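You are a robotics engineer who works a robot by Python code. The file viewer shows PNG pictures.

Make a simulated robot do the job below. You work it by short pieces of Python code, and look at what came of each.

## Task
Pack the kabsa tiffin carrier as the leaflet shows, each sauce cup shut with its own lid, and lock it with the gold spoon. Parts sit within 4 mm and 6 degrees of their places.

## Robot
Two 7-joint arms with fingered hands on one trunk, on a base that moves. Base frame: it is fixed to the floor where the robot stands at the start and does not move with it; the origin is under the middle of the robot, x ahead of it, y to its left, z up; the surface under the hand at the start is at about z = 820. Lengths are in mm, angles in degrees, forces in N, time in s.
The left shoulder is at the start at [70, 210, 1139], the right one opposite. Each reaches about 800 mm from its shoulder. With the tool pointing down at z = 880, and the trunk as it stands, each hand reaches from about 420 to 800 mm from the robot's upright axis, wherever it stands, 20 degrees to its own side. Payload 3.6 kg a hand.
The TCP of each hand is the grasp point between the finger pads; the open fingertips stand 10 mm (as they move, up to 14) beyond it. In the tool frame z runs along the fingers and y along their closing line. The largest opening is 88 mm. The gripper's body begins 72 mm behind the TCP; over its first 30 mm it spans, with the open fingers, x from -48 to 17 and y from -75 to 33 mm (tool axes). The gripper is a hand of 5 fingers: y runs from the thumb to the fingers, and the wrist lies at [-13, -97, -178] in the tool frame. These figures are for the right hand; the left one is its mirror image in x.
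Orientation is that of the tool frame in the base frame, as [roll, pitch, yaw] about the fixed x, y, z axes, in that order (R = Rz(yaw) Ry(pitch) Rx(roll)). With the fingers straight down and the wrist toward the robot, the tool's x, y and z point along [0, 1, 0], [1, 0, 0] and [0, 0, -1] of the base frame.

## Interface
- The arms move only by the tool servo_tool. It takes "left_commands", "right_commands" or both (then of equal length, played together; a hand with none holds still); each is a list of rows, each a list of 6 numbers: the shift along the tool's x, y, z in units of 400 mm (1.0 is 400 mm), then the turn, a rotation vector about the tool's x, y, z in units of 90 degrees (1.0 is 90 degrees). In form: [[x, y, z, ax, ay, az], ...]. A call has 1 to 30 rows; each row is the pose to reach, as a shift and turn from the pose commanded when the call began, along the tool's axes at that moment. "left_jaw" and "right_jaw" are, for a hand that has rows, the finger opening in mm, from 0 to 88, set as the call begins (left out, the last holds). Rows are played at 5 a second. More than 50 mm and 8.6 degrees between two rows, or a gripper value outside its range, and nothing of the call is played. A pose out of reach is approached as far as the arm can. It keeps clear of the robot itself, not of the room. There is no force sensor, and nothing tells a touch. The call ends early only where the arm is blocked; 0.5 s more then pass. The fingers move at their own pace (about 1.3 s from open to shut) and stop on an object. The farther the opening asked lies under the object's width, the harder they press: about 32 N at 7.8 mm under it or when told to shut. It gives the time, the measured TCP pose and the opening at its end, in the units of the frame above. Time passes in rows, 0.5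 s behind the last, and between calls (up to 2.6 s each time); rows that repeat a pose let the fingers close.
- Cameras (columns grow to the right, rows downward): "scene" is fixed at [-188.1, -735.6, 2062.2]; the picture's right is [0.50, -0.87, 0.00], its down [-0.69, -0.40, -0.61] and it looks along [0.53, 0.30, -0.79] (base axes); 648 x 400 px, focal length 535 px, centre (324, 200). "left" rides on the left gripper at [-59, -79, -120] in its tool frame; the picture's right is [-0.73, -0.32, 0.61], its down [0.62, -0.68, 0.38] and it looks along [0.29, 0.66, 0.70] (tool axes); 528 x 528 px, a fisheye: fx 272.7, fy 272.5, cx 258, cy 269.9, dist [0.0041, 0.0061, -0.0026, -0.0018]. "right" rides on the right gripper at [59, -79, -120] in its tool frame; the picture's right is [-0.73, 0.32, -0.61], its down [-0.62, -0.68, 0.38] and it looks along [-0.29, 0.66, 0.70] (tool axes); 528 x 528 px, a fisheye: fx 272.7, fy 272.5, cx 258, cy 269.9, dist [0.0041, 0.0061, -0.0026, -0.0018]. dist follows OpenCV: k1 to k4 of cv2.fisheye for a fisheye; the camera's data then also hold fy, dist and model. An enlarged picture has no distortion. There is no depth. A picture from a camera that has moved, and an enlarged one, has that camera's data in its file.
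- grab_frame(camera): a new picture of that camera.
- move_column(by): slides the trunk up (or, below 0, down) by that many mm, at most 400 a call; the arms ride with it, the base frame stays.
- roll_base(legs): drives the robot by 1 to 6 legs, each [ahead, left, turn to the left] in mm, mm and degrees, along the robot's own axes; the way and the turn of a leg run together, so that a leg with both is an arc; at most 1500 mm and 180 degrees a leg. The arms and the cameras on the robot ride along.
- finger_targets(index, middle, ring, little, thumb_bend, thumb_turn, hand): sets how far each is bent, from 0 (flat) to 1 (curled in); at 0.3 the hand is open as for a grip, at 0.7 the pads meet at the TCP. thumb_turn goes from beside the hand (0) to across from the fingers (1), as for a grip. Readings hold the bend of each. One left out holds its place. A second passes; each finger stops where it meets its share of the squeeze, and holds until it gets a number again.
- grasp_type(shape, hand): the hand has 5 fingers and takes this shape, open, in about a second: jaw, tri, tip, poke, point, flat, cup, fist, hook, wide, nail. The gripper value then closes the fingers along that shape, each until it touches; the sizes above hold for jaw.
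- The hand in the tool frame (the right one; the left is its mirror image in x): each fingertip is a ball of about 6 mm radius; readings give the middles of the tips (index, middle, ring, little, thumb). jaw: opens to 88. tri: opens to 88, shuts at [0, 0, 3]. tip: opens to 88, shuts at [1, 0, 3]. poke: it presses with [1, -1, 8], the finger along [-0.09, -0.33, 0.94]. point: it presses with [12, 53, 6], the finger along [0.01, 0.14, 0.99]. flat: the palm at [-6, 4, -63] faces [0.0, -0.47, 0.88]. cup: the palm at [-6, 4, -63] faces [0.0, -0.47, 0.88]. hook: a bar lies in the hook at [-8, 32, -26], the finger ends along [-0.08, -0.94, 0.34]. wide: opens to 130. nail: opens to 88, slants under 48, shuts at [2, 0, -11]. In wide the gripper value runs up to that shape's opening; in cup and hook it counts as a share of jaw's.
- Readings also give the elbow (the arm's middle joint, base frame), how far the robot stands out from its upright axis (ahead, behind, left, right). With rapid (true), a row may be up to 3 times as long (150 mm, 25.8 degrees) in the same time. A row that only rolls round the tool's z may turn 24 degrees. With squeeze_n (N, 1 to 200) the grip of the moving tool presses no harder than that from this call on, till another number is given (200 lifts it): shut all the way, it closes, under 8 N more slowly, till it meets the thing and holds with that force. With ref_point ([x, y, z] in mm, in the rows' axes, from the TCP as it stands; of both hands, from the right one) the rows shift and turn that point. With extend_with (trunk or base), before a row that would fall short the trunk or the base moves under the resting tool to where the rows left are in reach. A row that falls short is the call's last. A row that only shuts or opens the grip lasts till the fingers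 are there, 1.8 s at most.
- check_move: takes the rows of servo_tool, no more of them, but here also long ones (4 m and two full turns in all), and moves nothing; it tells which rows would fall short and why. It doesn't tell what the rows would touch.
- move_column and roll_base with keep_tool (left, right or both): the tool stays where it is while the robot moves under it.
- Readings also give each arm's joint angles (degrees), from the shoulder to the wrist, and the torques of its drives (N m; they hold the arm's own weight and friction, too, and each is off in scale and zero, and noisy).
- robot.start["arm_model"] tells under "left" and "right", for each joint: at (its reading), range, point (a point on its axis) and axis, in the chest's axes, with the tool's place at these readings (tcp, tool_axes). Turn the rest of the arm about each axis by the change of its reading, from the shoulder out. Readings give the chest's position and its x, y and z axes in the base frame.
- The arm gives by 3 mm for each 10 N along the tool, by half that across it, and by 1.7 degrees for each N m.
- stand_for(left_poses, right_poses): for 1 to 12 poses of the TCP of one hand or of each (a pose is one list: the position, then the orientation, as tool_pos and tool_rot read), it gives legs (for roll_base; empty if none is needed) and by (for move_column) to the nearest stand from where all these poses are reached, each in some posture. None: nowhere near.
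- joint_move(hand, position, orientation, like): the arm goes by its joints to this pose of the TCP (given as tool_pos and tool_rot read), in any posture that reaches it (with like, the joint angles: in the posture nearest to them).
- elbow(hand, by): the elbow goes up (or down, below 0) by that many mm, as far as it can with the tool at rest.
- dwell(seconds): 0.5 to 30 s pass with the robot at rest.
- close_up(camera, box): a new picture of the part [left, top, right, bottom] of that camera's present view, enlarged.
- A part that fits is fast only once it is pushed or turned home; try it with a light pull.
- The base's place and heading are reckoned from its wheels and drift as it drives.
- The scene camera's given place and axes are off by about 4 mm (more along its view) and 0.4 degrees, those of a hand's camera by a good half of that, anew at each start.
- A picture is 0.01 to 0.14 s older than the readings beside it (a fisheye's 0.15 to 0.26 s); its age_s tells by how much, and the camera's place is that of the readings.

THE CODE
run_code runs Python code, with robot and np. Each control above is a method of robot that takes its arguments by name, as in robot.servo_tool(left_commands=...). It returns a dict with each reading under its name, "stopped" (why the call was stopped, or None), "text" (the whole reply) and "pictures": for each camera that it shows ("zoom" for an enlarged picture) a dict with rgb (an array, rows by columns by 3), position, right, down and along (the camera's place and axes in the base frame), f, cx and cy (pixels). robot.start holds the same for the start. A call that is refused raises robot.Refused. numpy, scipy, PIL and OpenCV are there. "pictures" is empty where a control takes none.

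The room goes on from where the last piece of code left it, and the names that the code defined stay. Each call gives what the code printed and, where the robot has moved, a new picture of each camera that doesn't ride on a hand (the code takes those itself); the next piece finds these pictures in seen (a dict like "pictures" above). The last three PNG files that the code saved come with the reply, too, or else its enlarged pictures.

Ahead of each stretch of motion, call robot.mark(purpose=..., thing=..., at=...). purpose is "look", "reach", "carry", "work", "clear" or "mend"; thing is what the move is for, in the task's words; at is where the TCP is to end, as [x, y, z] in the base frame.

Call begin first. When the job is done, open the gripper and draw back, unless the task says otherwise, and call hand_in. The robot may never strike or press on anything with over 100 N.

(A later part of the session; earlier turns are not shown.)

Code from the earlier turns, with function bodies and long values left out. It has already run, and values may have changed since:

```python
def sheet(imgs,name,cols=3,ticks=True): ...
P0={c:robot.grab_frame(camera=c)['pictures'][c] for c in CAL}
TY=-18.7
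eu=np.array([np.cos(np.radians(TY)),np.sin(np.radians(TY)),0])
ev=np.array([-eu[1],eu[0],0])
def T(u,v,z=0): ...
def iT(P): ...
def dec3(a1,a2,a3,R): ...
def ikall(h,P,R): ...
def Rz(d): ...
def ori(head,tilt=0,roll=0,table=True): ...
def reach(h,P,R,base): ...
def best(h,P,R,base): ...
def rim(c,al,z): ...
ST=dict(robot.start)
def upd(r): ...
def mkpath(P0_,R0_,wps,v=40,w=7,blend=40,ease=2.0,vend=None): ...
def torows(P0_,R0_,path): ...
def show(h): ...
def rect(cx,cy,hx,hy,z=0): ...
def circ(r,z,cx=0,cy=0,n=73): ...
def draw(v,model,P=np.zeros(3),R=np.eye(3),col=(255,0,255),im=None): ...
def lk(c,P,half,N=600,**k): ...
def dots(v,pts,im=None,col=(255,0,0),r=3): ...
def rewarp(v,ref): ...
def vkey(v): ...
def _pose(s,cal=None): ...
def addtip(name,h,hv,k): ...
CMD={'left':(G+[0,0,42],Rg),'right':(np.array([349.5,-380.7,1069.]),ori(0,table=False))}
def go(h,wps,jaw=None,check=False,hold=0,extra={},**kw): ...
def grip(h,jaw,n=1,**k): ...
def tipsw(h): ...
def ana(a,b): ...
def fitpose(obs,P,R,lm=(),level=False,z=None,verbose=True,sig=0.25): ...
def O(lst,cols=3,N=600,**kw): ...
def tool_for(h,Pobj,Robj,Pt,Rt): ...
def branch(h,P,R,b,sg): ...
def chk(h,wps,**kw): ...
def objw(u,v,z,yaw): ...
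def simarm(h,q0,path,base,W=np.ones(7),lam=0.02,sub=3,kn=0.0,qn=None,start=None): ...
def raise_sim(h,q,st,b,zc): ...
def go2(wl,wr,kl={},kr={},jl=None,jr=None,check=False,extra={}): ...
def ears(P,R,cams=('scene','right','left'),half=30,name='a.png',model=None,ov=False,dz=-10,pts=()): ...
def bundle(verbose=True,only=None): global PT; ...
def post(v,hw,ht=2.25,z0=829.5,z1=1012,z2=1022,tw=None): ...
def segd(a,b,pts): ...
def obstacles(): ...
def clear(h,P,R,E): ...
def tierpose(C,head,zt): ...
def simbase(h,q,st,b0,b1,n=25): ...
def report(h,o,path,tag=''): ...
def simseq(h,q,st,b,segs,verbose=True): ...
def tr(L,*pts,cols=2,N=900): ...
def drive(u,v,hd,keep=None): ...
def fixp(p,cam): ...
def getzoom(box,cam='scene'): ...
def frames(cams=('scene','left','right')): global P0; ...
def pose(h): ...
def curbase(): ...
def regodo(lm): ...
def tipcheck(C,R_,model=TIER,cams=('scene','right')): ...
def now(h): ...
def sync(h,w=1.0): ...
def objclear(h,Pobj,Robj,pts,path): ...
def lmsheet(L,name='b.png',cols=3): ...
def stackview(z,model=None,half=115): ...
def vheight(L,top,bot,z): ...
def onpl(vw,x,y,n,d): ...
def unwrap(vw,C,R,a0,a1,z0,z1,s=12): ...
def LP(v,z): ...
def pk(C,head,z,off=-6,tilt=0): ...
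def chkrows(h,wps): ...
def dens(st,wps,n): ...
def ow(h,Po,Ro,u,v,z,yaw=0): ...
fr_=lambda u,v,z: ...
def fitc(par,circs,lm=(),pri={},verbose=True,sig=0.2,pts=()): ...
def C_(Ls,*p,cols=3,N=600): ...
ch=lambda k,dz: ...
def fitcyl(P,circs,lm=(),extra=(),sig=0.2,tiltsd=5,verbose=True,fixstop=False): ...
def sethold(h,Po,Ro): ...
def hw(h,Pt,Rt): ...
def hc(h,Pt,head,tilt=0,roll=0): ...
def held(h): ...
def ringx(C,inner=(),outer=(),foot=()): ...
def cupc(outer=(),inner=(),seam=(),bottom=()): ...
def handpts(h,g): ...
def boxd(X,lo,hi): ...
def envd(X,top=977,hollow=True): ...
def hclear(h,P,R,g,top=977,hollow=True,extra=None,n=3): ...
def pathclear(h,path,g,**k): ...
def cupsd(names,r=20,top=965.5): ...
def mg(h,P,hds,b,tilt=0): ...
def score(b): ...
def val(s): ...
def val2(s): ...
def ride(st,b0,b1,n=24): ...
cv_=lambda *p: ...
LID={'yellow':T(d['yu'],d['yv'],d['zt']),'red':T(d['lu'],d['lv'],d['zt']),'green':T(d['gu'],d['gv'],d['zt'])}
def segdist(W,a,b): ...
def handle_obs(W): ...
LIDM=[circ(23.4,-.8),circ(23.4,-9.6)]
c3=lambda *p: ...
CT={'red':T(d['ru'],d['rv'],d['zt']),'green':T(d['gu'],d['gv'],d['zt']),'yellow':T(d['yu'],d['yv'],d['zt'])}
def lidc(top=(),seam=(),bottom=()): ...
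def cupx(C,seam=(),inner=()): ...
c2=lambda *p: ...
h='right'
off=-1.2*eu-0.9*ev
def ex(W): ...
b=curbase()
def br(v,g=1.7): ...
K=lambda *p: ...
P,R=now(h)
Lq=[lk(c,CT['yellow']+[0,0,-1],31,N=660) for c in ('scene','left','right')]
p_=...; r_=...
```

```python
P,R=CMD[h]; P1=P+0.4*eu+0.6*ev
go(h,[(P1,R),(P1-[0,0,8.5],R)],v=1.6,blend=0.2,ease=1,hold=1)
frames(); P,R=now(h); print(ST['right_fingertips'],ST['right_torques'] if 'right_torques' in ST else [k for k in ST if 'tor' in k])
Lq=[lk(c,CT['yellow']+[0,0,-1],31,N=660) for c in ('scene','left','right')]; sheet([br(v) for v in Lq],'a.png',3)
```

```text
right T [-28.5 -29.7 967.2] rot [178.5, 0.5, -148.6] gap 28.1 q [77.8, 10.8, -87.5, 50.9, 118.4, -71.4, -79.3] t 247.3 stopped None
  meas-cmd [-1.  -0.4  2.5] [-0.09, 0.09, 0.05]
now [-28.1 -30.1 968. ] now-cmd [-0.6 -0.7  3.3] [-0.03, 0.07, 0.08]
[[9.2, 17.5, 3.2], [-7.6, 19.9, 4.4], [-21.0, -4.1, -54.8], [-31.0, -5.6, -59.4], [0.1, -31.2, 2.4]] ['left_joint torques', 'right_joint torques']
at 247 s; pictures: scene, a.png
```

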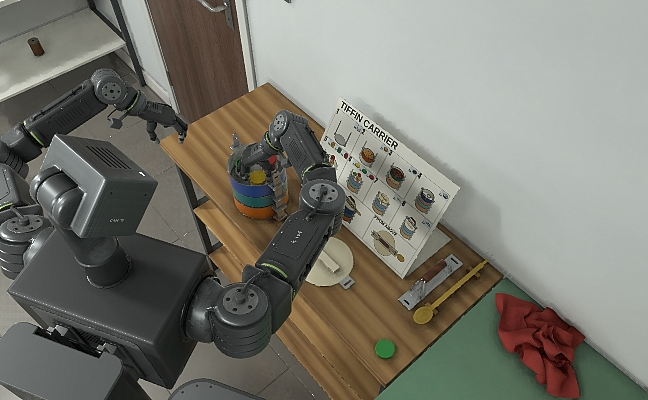

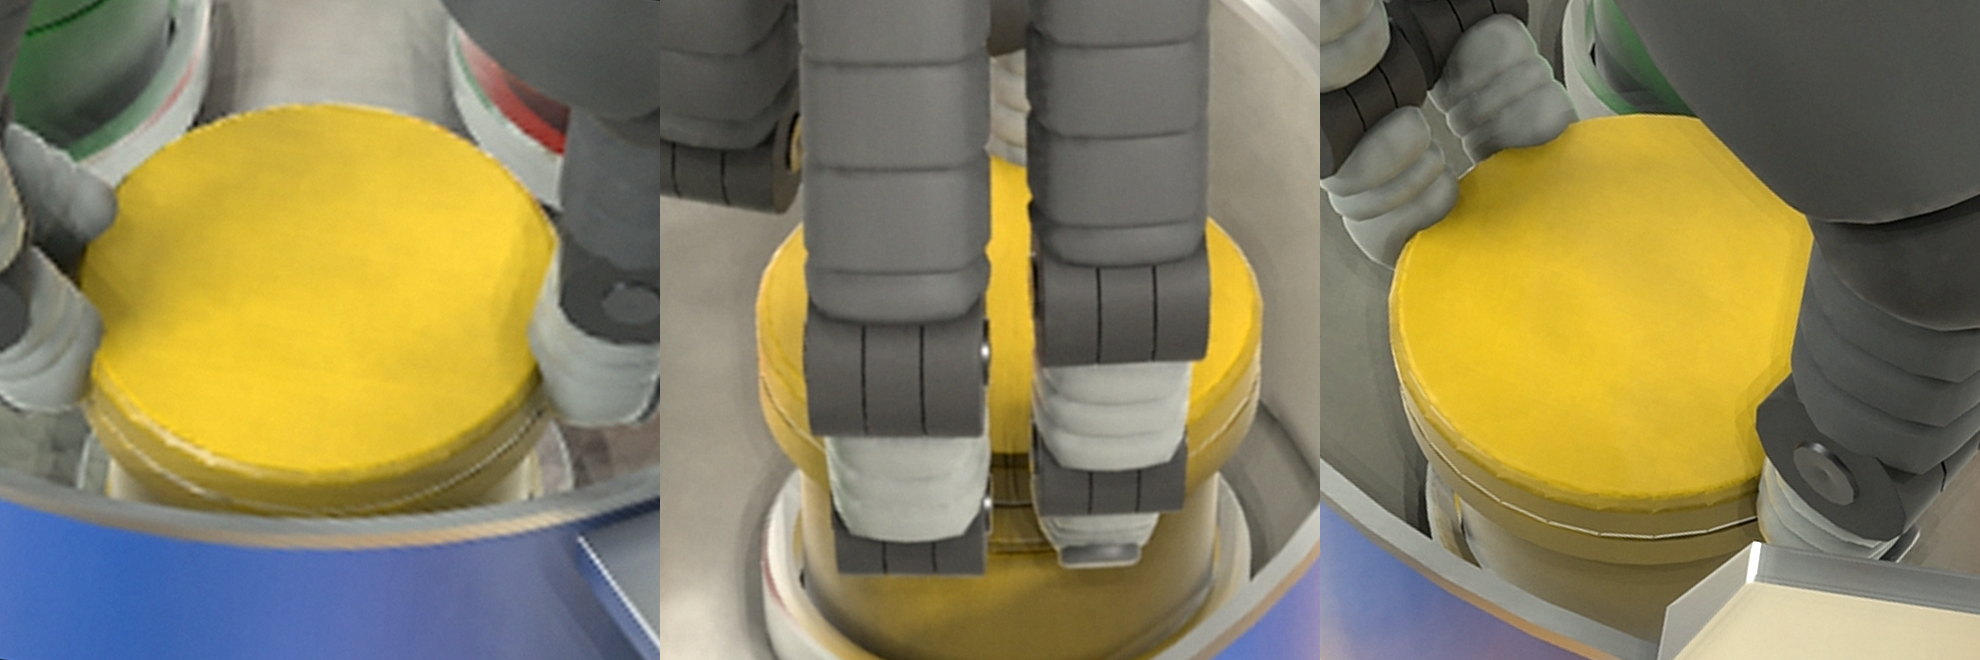

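```python
P,R=CMD[h]
go(h,[(P-[0,0,5],R)],v=2.5,ease=1,hold=2)
frames(('left','scene')); La=[lk(c,CT['yellow']+[0,0,-6],36,N=660) for c in ('scene','left')]
P,R=CMD[h]; go(h,[(P+[0,0,15.5],R)],v=4,ease=1,hold=2)
frames(); now(h); Lq=[lk(c,CT['yellow']+[0,0,-6],36,N=660) for c in ('scene','left','right')]; sheet([br(v) for v in La]+[np.zeros((660,660,3),'uint8')]+[br(v) for v in Lq],'a.png',3)
```

```text
!! [-0.6  0.1  7.8] time: 248.4
left_tool_pos: [431.8, 85.2, 1071.7]
left_tool_rot: [-179.8, 0.0, 39.5]
left_finger_gap: 46.4
left_shape: tri
left_bend: [0.49, 0.49, 0.95, 0.96, 0.49, 1.0]
left_fingertips: [[-7.7, 29.0, 2.8], [7.1, 28.8, 2.8], [21.3, -4.9, -46.0], [29.7, -7.0, -51.7], [-0.7, -29.8, 3.0]]
left_joint angles: [66.0, 58.5, -57.4, 97.6, 95.8, -70.2, -28.1]
left_joint torques: [14.46, 3.72, 7.79, 0.54, 0.3, 0.55, -0.05]
left_elbow: [105.8, 255.5, 1190.1]
right_tool_pos: [506.4, -118.7, 967.5]
right_tool_rot: [178.5, 0.6, -148.5]
right_finger_gap: 28.9
right_shape: tri
right_bend: [0.59, 0.58, 1.0, 1.0, 0.55, 1.0]
right_fingertips: [[9.2, 17.5, 3.2], [-7.3, 20.0, 4.0], [-21.0, -4.1, -54.8], [-31.0, -5
right T [-28.1 -29.5 967.5] rot [178.5, 0.6, -148.5] gap 28.9 q [77.6, 10.4, -87.3, 50.1, 118.4, -71.6, -79.8] t 248.4 stopped None
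  meas-cmd [-0.5 -0.1  7.8] [-0.01, 0.02, 0.15]
right T [-27.1 -30.4 976.9] rot [178.6, 0.5, -148.5] gap 27.4 q [78.4, 11.5, -86.8, 52.4, 118.0, -71.9, -78.1] t 249.9 stopped None
  meas-cmd [ 0.4 -1.   1.7] [-0.15, 0.01, 0.15]
now [-28.8 -28.8 976.2] now-cmd [-1.2  0.6  0.9] [-0.12, 0.02, 0.15]
at 250 s; pictures: scene, a.png
```

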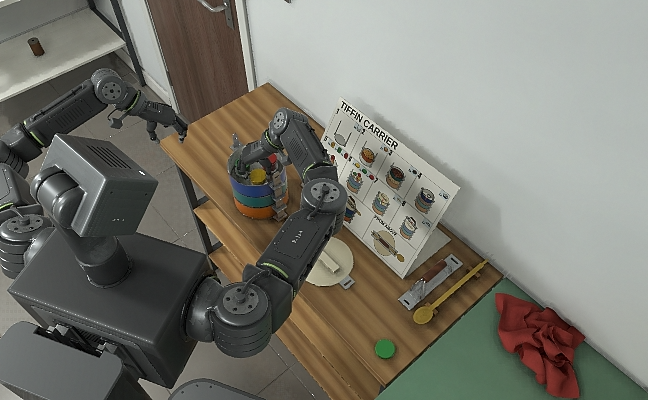

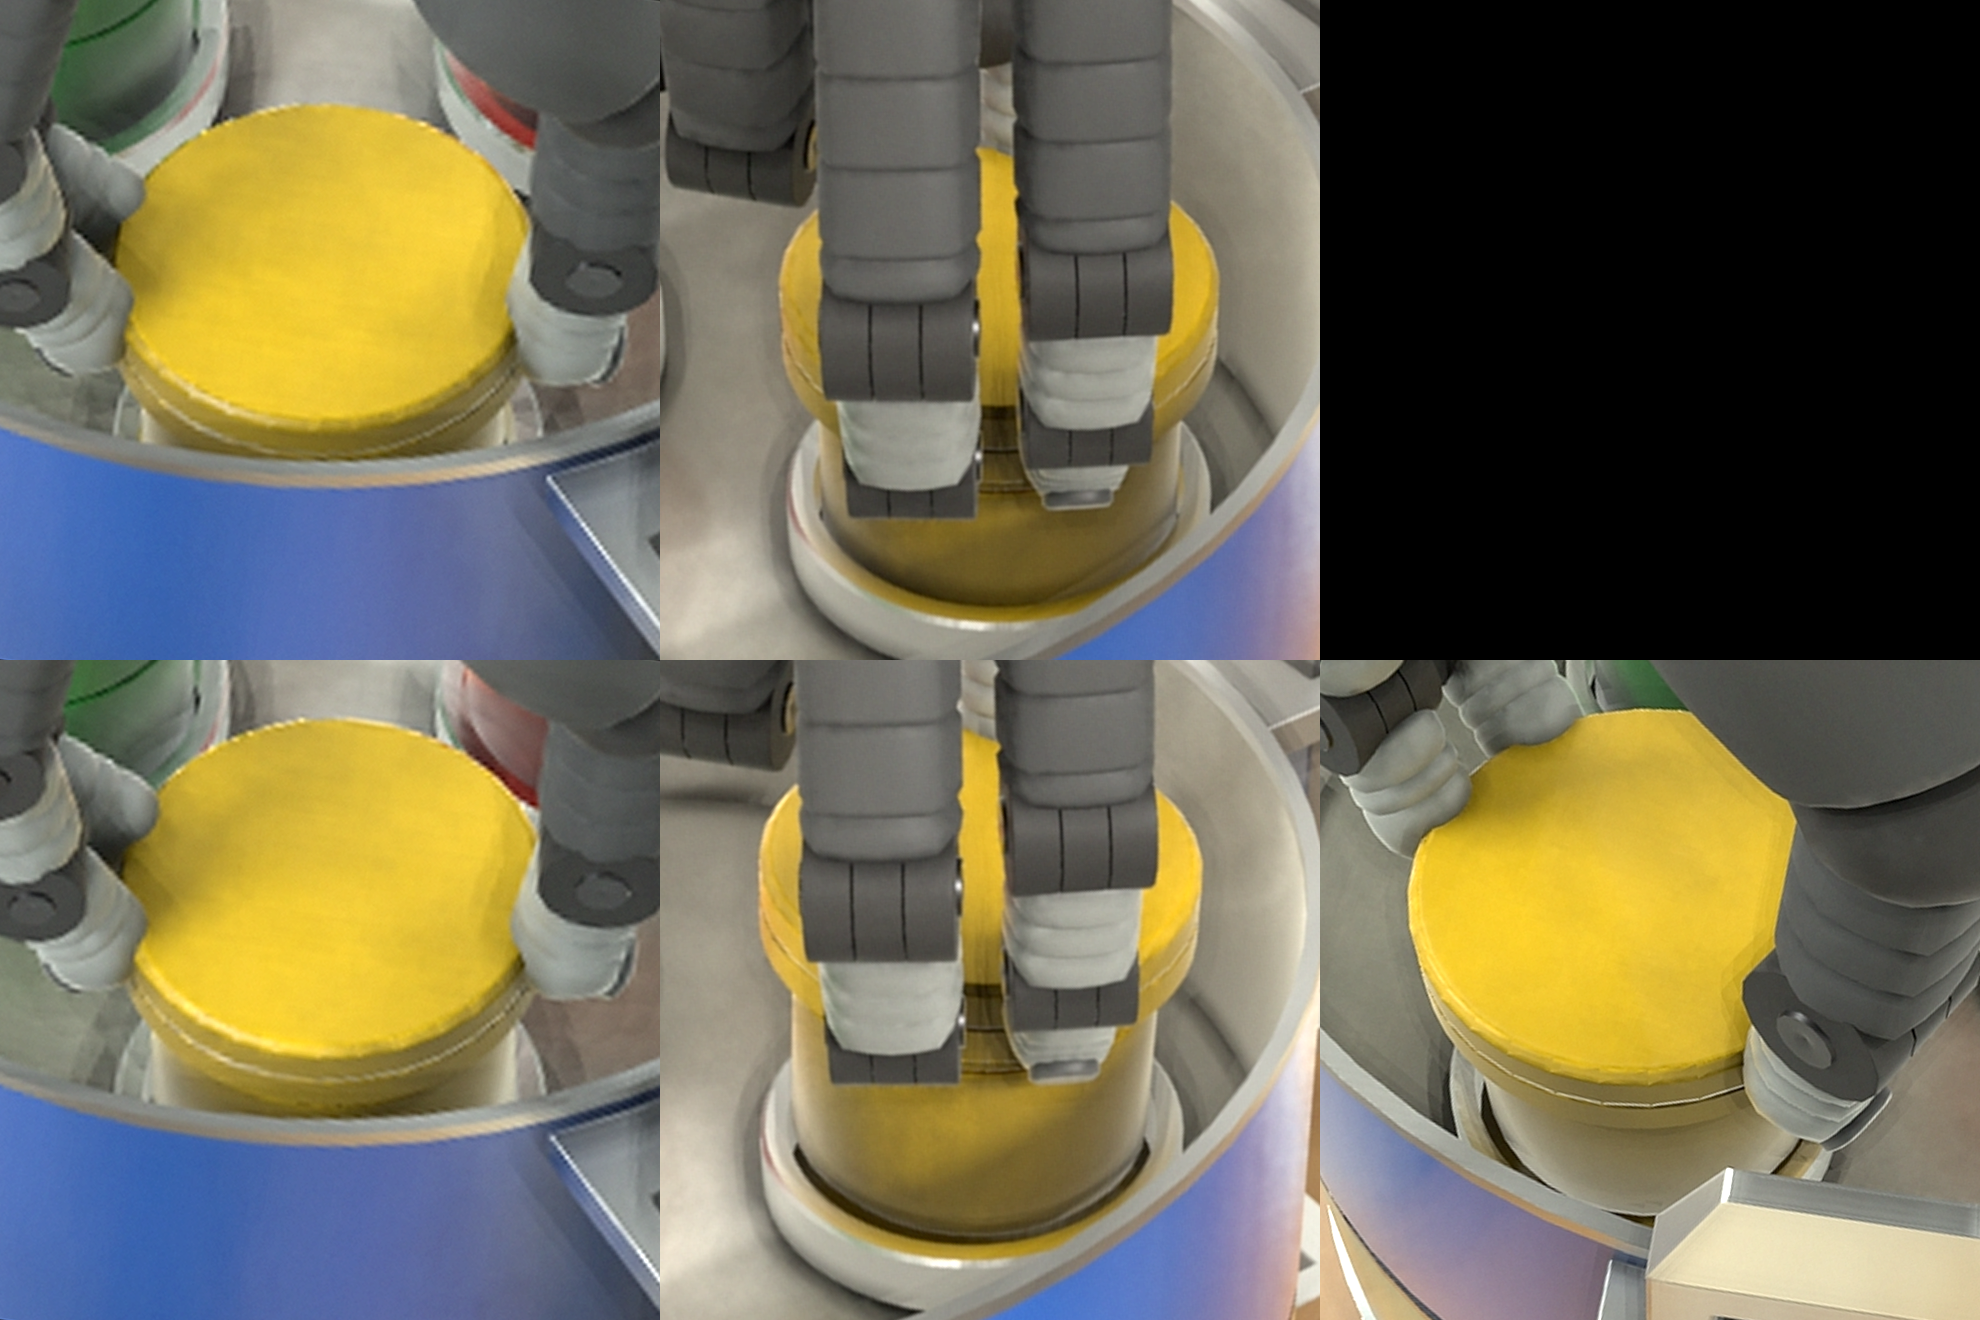

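```python
P,R=CMD[h]; Pd=P-0.25*eu+0.15*ev-[0,0,9]
robot.mark(purpose='carry',thing='yellow sauce cup with its lid',at=Pd.tolist())
go(h,[(Pd,R)],v=2.2,ease=1,hold=1)
frames(); now(h); Lq=[lk(c,CT['yellow']+[0,0,-6],36,N=660) for c in ('scene','left','right')]; sheet([br(v) for v in Lq],'a.png',3)
```

```text
right T [-28.2 -29.3 967.6] rot [178.6, 0.7, -148.6] gap 28.0 q [77.5, 10.9, -86.7, 51.0, 117.6, -71.7, -79.0] t 251.5 stopped None
  meas-cmd [-0.5 -0.1  1.4] [0.0, -0.12, 0.05]
now [-29.1 -30.2 968.4] now-cmd [-1.3 -0.9  2.2] [0.1, 0.06, -0.07]
at 252 s; pictures: scene, a.png
```

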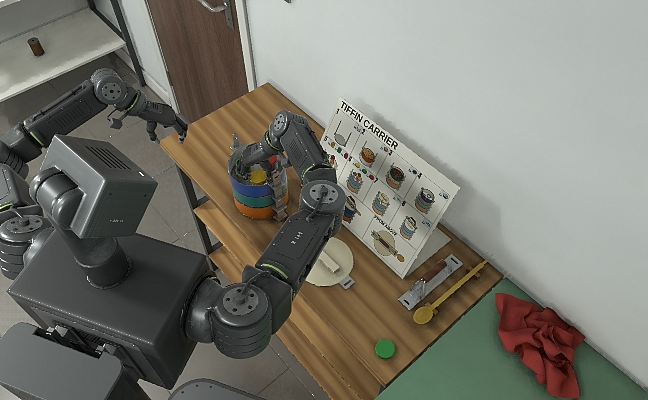

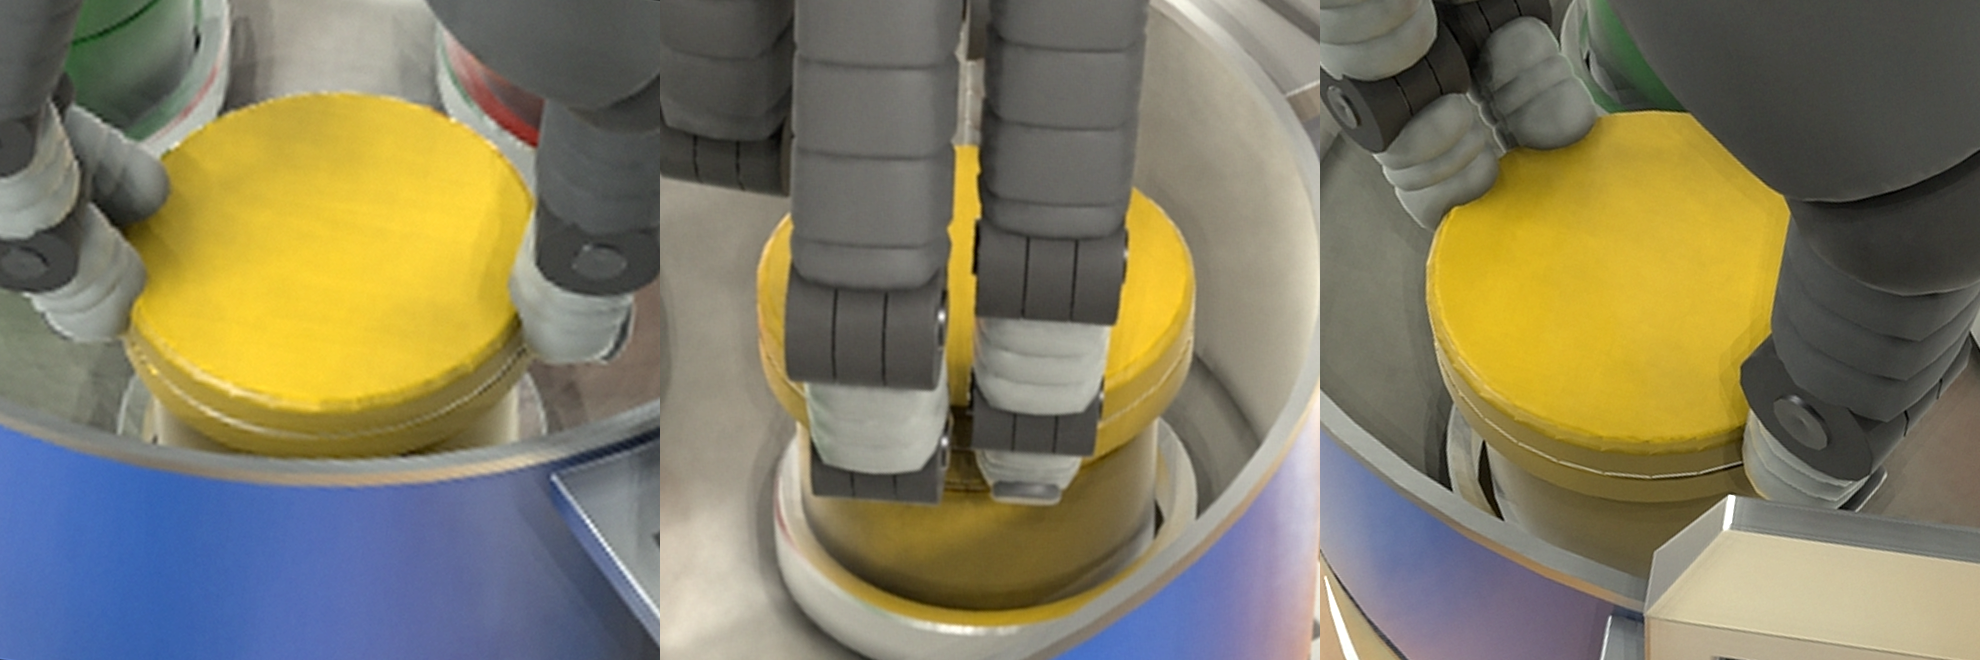

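```python
P,R=CMD[h]; Pn=pose(h)[0]
print(hclear(h,Pn,R,62,extra=cupsd(['red','green'],r=23.4,top=970),n=4))
for hp in (20,50,80):
    Rg=ori(hp,1.3); LG=LID['green']+off; Pg=LG+1.0*Rg[:,1]; Pg[2]=829.3
    wps=[(P+[0,0,45],R),(T(-75,-50,1018),ori(138,0)),(T(-85,-200,1005),ori(110,1)),(Pg+[0,0,100]+40*ev,Rg),(Pg+[0,0,30],Rg)]
    path=mkpath(P,R,wps,v=20,w=4,blend=[20,35,70,50]); print(hp,pathclear(h,path,62,extra=ex))
    Rp=ori(22,0)
    car=[(Pg+[0,0,60],Rg),(T(-80,-220,1010),ori(22,0)),(T(-70,0,1015),Rp),(CT['green']+[0,0,45],Rp),(CT['green']+[0,0,14],Rp)]
    simseq(h,np.array(ST['right_joint angles']),(P,R),b,[('to lid',wps),('down',[(Pg,Rg)]),('carry',car),('press',[(CT['green'],Rp)])])
    print(pathclear(h,mkpath(Pg,Rg,car,v=20,blend=[40,60,40,20]),47,extra=cupsd(['red','yellow'],r=23.4,top=970)))
for hq in (0,10,22,35): print(hq,hclear(h,CT['green']+[0,0,3],ori(hq,0),56,extra=cupsd(['red','yellow'],r=23.4,top=970),n=4))
```

```text
[(1.6, 'tier', 'idx'), (8.9, 'ears', 'thumb'), (15.5, 'wpost', 'thumb'), (18.1, 'green', 'mid')]
20 [('tier', (3.9, 'idx', 0)), ('ears', (10.8, 'thumb', 0)), ('wpost', (12.5, 'thumb', 4)), ('table', (26.8, 'thumb', 40))]
   to lid e0 m3(j4) dq9 c(36, ('palm', 'post'))
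   down e0 m0(j3) dq6 c(175, ('palm', 'leaf'))
   carry e15 m0(j6) dq11 c(38, ('palm', 'post'))
   press e0 m13(j6) dq1 c(34, ('palm', 'post')) [  89.   -2. -109.   68.   57.  -67.   90.]
[('tier', (11.3, 'idx', 38)), ('wpost', (14.9, 'mid', 27)), ('ears', (15.1, 'idx', 38)), ('npost', (21.0, 'idx', 37))]
50 [('tier', (3.9, 'idx', 0)), ('ears', (10.8, 'thumb', 0)), ('wpost', (12.5, 'thumb', 4)), ('table', (26.8, 'thumb', 34))]
   to lid e0 m8(j6) dq9 c(36, ('palm', 'post'))
   down e0 m25(j3) dq3 c(168, ('palm', 'leaf'))
   carry e8 m0(j4) dq16 c(38, ('palm', 'post'))
   press e0 m13(j6) dq1 c(34, ('palm', 'post')) [  89.   -2. -110.   68.   58.  -67.   91.]
[('tier', (11.3, 'idx', 38)), ('wpost', (14.9, 'mid', 27)), ('ears', (15.1, 'idx', 38)), ('npost', (21.0, 'idx', 37))]
80 [('tier', (3.9, 'idx', 0)), ('ears', (10.8, 'thumb', 0)), ('wpost', (12.5, 'thumb', 4)), ('table', (26.8, 'thumb', 34))]
   to lid e0 m8(j6) dq9 c(36, ('palm', 'post'))
   down e0 m10(j3) dq4 c(165, ('palm', 'leaf'))
   carry e2 m0(j4) dq25 c(38, ('palm', 'post'))
   press e0 m13(j6) dq1 c(34, ('palm', 'post')) [  89.   -2. -109.   68.   57.  -67.   90.]
[('tier', (11.3, 'idx', 38)), ('wpost', (14.8, 'mid', 27)), ('ears', (15.1, 'idx', 38)), ('npost', (21.0, 'idx', 37))]
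0 [(-3.4, 'tier', 'thumb'), (6.2, 'red', 'mid'), (24.8, 'ears', 'idx'), (28.3, 'yellow', 'ring')]
10 [(-0.7, 'tier', 'thumb'), (11.6, 'red', 'mid'), (17.5, 'ears', 'idx'), (28.8, 'npost', 'idx')]
22 [(4.1, 'tier', 'thumb'), (9.7, 'ears', 'idx'), (19.3, 'red', 'mid'), (21.0, 'npost', 'idx')]
35 [(-1.1, 'tier', 'idx'), (3.2, 'ears', 'idx'), (11.6, 'npost', 'idx'), (22.8, 'red', 'ring')]
at 252 s; pictures: none, as the robot has not moved
```

```python
q=np.array(ST['right_joint angles'])
for hp in (60,):
    Rg=ori(hp,1.3); LG=LID['green']+off; Pg=LG+1.0*Rg[:,1]; Pg[2]=829.3
    P0_=P-1.5*R[:,1]
    wps=[(P0_+[0,0,45],R),(T(-70,-45,1018),ori(138,0)),(T(-60,-190,1005),ori(112,1)),(T(-20,-400,950),ori(80,1)),(Pg+[0,0,80]+20*ev,Rg),(Pg+[0,0,30],Rg)]
    path=mkpath(P,R,wps,v=20,w=4,blend=[20,35,70,70,40]); print(hp,pathclear(h,path,58,extra=ex))
    Rp=ori(22,0)
    for car in ([(Pg+[0,0,60]+10*eu,Rg),(T(20,-330,1000),ori(60,0)),(T(20,-140,1055),ori(48,0)),(T(-10,0,1050),ori(26,0)),(CT['green']+[0,0,45],Rp),(CT['green']+[0,0,14],Rp)],
                [(Pg+[0,0,60]+10*eu,Rg),(T(-10,-330,970),ori(65,0)),(T(-70,-150,1010),ori(60,0)),(T(-65,-20,1015),ori(35,0)),(CT['green']+[0,0,45],Rp),(CT['green']+[0,0,14],Rp)]):
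        simseq(h,q,(P,R),b,[('to lid',wps),('down',[(Pg,Rg)]),('carry',car),('press',[(CT['green'],Rp)])])
        print(pathclear(h,mkpath(Pg,Rg,car,v=20,blend=[40,60,60,40,20]),47,extra=cupsd(['red','yellow'],r=23.4,top=970)))
        print(chk(h,wps+[(Pg,Rg)]+car,v=60))
```

```text
60 [('tier', (4.7, 'idx', 0)), ('ears', (11.5, 'thumb', 0)), ('wpost', (14.3, 'thumb', 4)), ('table', (26.8, 'thumb', 35))]
   to lid e0 m8(j6) dq9 c(36, ('palm', 'post'))
   down e0 m5(j3) dq5 c(166, ('palm', 'leaf'))
   carry e0 m0(j6) dq12 c(38, ('palm', 'post'))
   press e0 m5(j6) dq1 c(34, ('palm', 'post')) [ 79.   1. -94.  68.  44. -75.  83.]
[('tier', (11.3, 'idx', 39)), ('ears', (15.1, 'idx', 39)), ('npost', (21.0, 'idx', 38)), ('wpost', (22.2, 'thumb', 30))]
every row is in reach
   to lid e0 m8(j6) dq9 c(36, ('palm', 'post'))
   down e0 m5(j3) dq5 c(166, ('palm', 'leaf'))
   carry e0 m0(j6) dq13 c(38, ('palm', 'post'))
   press e0 m4(j6) dq1 c(34, ('palm', 'post')) [ 78.   1. -92.  68.  43. -76.  82.]
[('tier', (11.3, 'idx', 38)), ('ears', (15.1, 'idx', 38)), ('wpost', (17.3, 'mid', 27)), ('npost', (21.0, 'idx', 37))]
every row is in reach
at 252 s; pictures: scene
```

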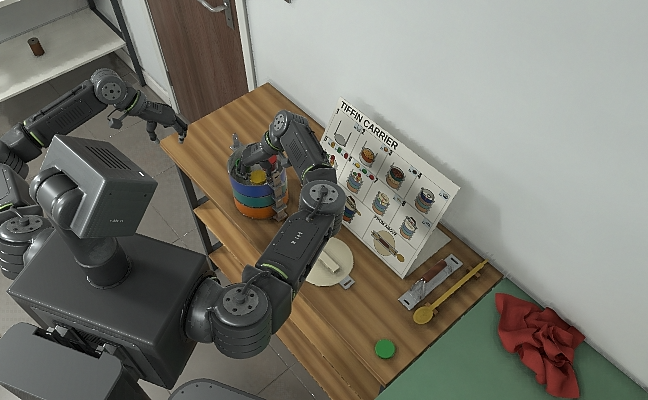

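```python
P,R=CMD[h]
Rg=ori(78,1.3); Pg=LG+1.0*Rg[:,1]; Pg[2]=829.3
robot.mark(purpose='clear',thing='yellow sauce cup lid',at=(P+[0,0,45]).tolist())
P0_=P-1.5*R[:,1]+[0,0,1]
go(h,[(P0_,R)],jaw=58,v=1,ease=1.5,hold=1)
print(ST['right_fingertips'])
frames(); Lq=[lk(c,CT['yellow']+[0,0,-3],48,N=660) for c in ('scene','left','right')]; sheet([br(v) for v in Lq],'a.png',3)
```

```text
right T [-27.5 -30.5 967.4] rot [178.6, 0.6, -148.6] gap 56.4 q [77.5, 11.2, -86.7, 51.7, 117.5, -71.6, -78.8] t 253.8 stopped None
  meas-cmd [-0.9 -0.3  0.2] [-0.08, -0.05, 0.05]
[[7.4, 34.4, 3.6], [-6.9, 34.8, 3.0], [-21.3, -5.4, -46.9], [-29.6, -7.0, -51.8], [0.6, -36.0, 2.1]]
at 254 s; pictures: scene, a.png
```

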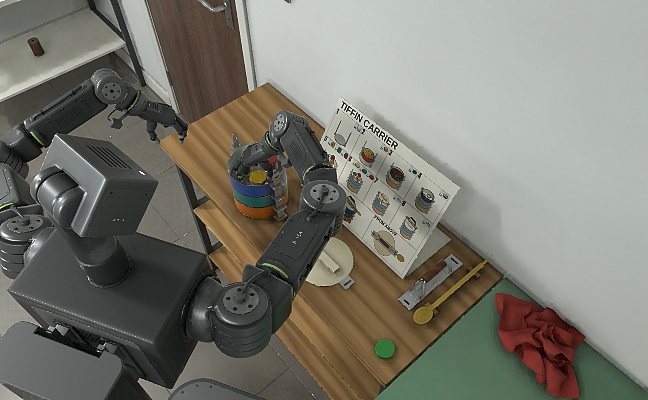

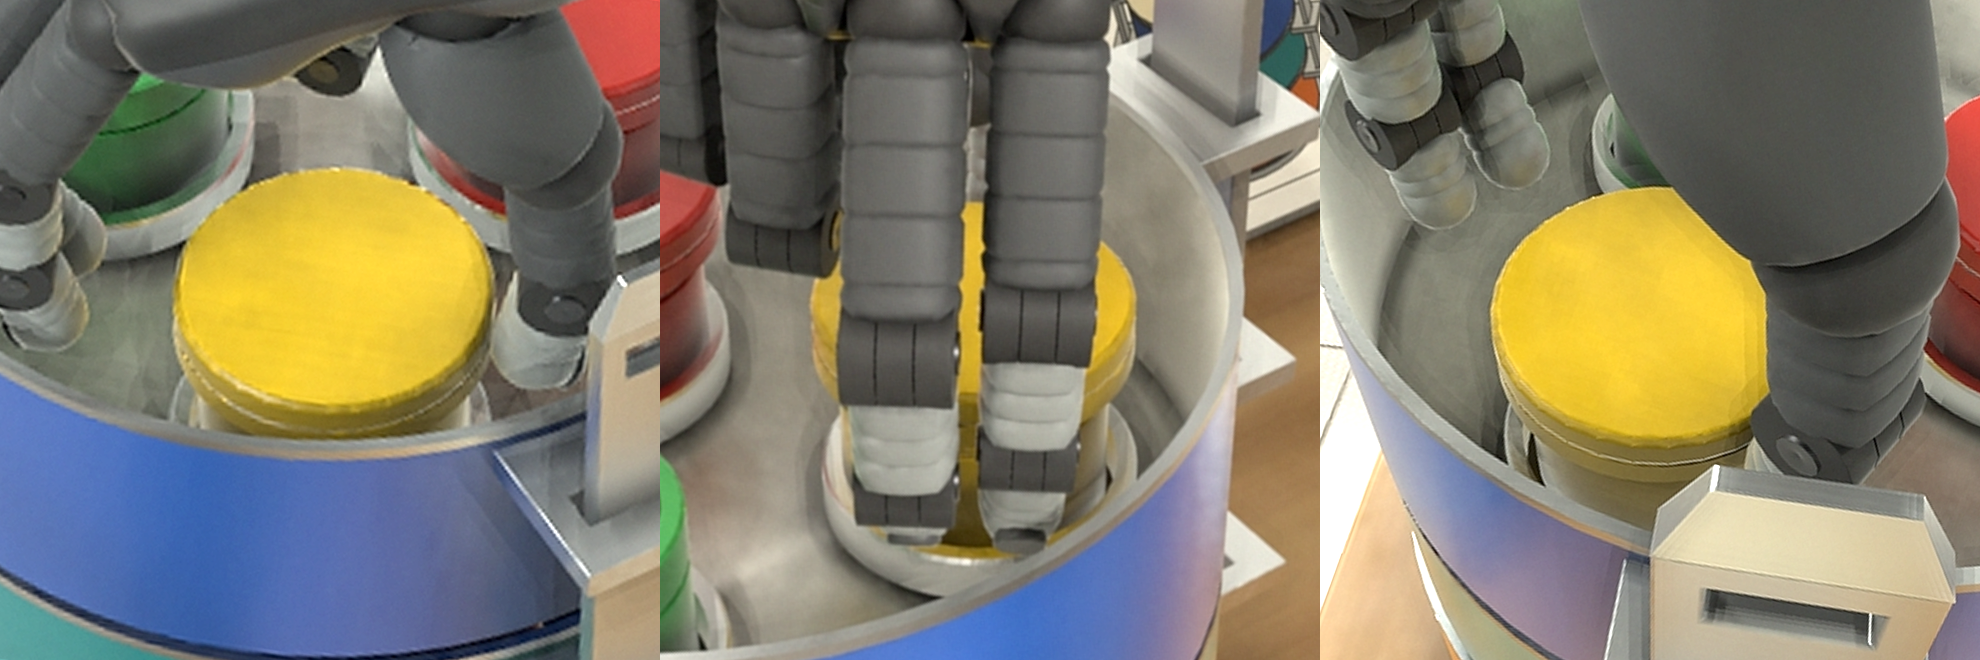

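```python
WEYE=lk('right',fr_(0,-91.7,1008),20,N=660)
P,R=CMD[h]
wps=[(P-2*R[:,1]+[0,0,44],R),(T(-68,-45,1018),ori(138,0)),(T(-62,-190,1005),ori(116,1)),(T(-20,-400,950),ori(92,1)),(Pg+[0,0,80]+20*ev,Rg),(Pg+[0,0,30],Rg)]
print(pathclear(h,mkpath(P,R,wps,v=20,w=4,blend=[18,35,70,70,40]),58,extra=ex))
robot.mark(purpose='reach',thing='green lid',at=Pg.tolist())
go(h,wps,v=36,w=6,blend=[18,35,70,70,40],ease=4,hold=1)
frames(); Lq=[lk(c,LG,55) for c in ('scene','left','right')]+[lk(c,CT['yellow'],45) for c in ('scene','left')]+[lk('left',CT['green'],45)]
sheet([draw(v,[circ(23.3,-.8),circ(23.4,-9.6)],LG) for v in Lq[:3]]+Lq[3:],'a.png',3); P,R=now(h)
```

```text
[('tier', (6.1, 'idx', 0)), ('ears', (11.2, 'thumb', 0)), ('wpost', (13.1, 'thumb', 4)), ('table', (26.8, 'thumb', 35))]
right T [ -55.  -560.1  861.7] rot [178.6, -0.1, 149.7] gap 56.4 q [78.3, 104.6, -123.9, 107.6, 136.2, -28.5, -90.8] t 259.6 stopped None
  meas-cmd [0.9 0.2 2.4] [0.12, 0.08, 0.34]
now [ -55.5 -560.2  860.6] now-cmd [0.4 0.1 1.3] [0.14, -0.02, 0.25]
at 260 s; pictures: scene, a.png
```

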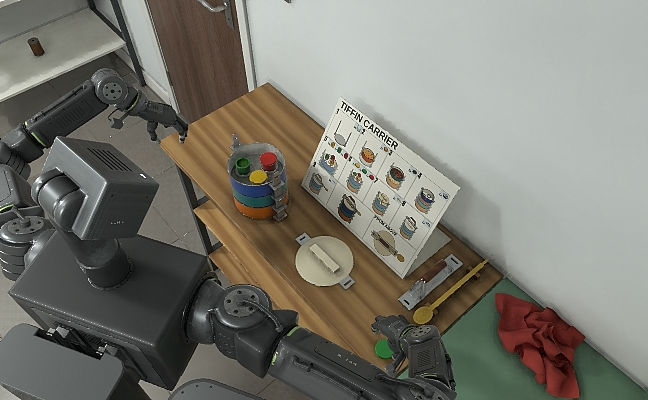

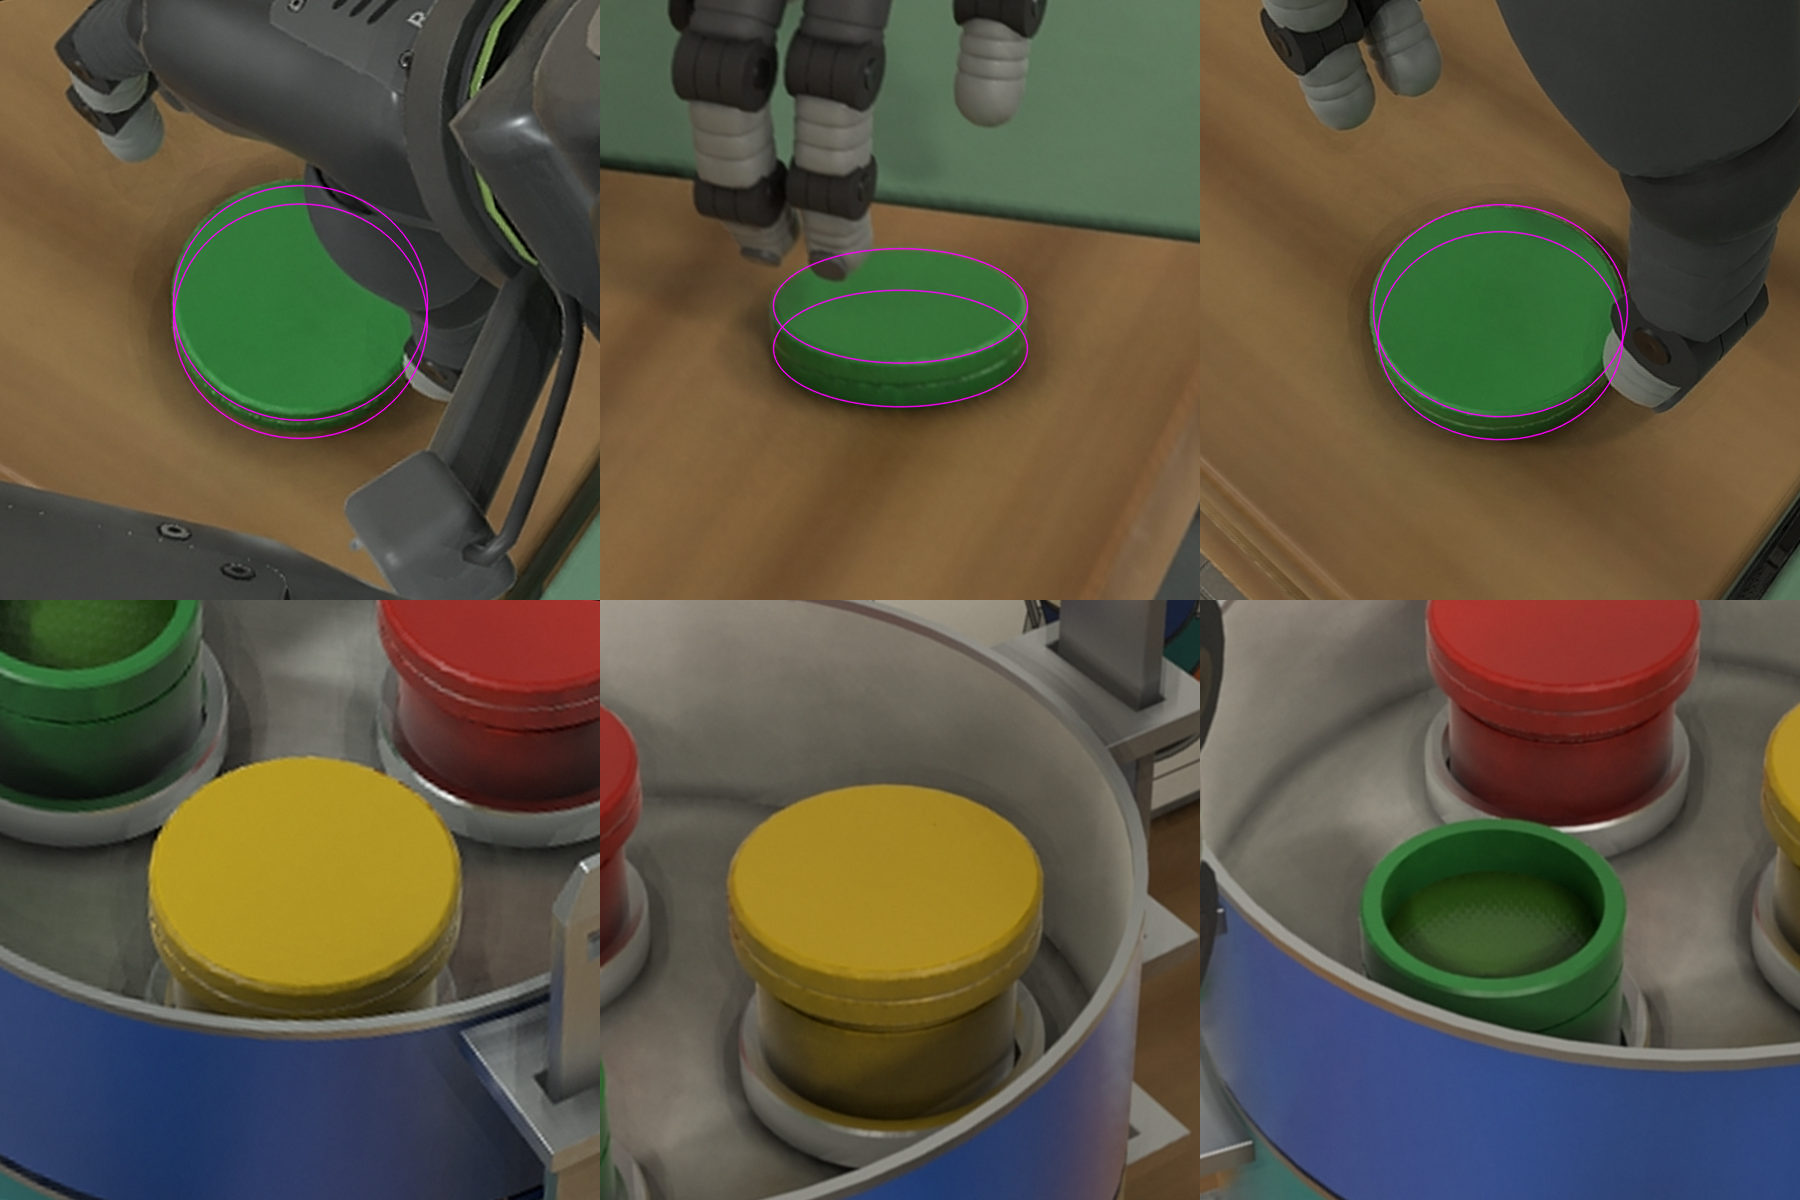

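```python
S2=[lk('right',T(85,-508,827),40,N=660),lk('right',T(168,-508,860),60,N=660),lk('right',T(250,-508,827),40,N=660),lk('right',T(55,-563,838),50,N=660),lk('right',T(170,-563,838),70,N=660),lk('right',T(300,-563,838),45,N=660)]
P0s2=dict(P0)
P,R=CMD[h]; Pg=LG-0.3*eu+1.0*Rg[:,1]; Pg[2]=828.6
go(h,[(Pg+[0,0,12],Rg),(Pg,Rg)],v=7,blend=8,ease=1.5,hold=1)
frames(); Lq=[lk(c,LG,50) for c in ('scene','left','right')]
P,R=now(h); tp=np.array(ST['right_fingertips'])[[0,1,4]]@R.T+P; print(iT(tp), np.round((LG-P)@R,1))
sheet([dots(v,tp,draw(v,[circ(23.3,-.8),circ(23.4,-9.6)],LG)) for v in Lq],'a.png',3); sheet(S2,'b.png',3)
```

```text
right T [ -55.8 -560.   829.9] rot [178.6, -0.1, 149.7] gap 56.4 q [83.1, 99.9, -134.1, 103.1, 146.0, -24.9, -101.1] t 261.2 stopped None
  meas-cmd [0.3 0.3 1.3] [0.12, 0.08, 0.34]
now [ -55.2 -560.4  829.6] now-cmd [ 1. -0.  1.] [0.1, -0.13, 0.42]
[[ -55.5 -525.1  826.8]
 [ -41.4 -527.6  827.5]
 [ -63.  -595.5  826.6]] [ 0.7 -1.  -2.7]
at 261 s; pictures: scene, a.png, b.png
```

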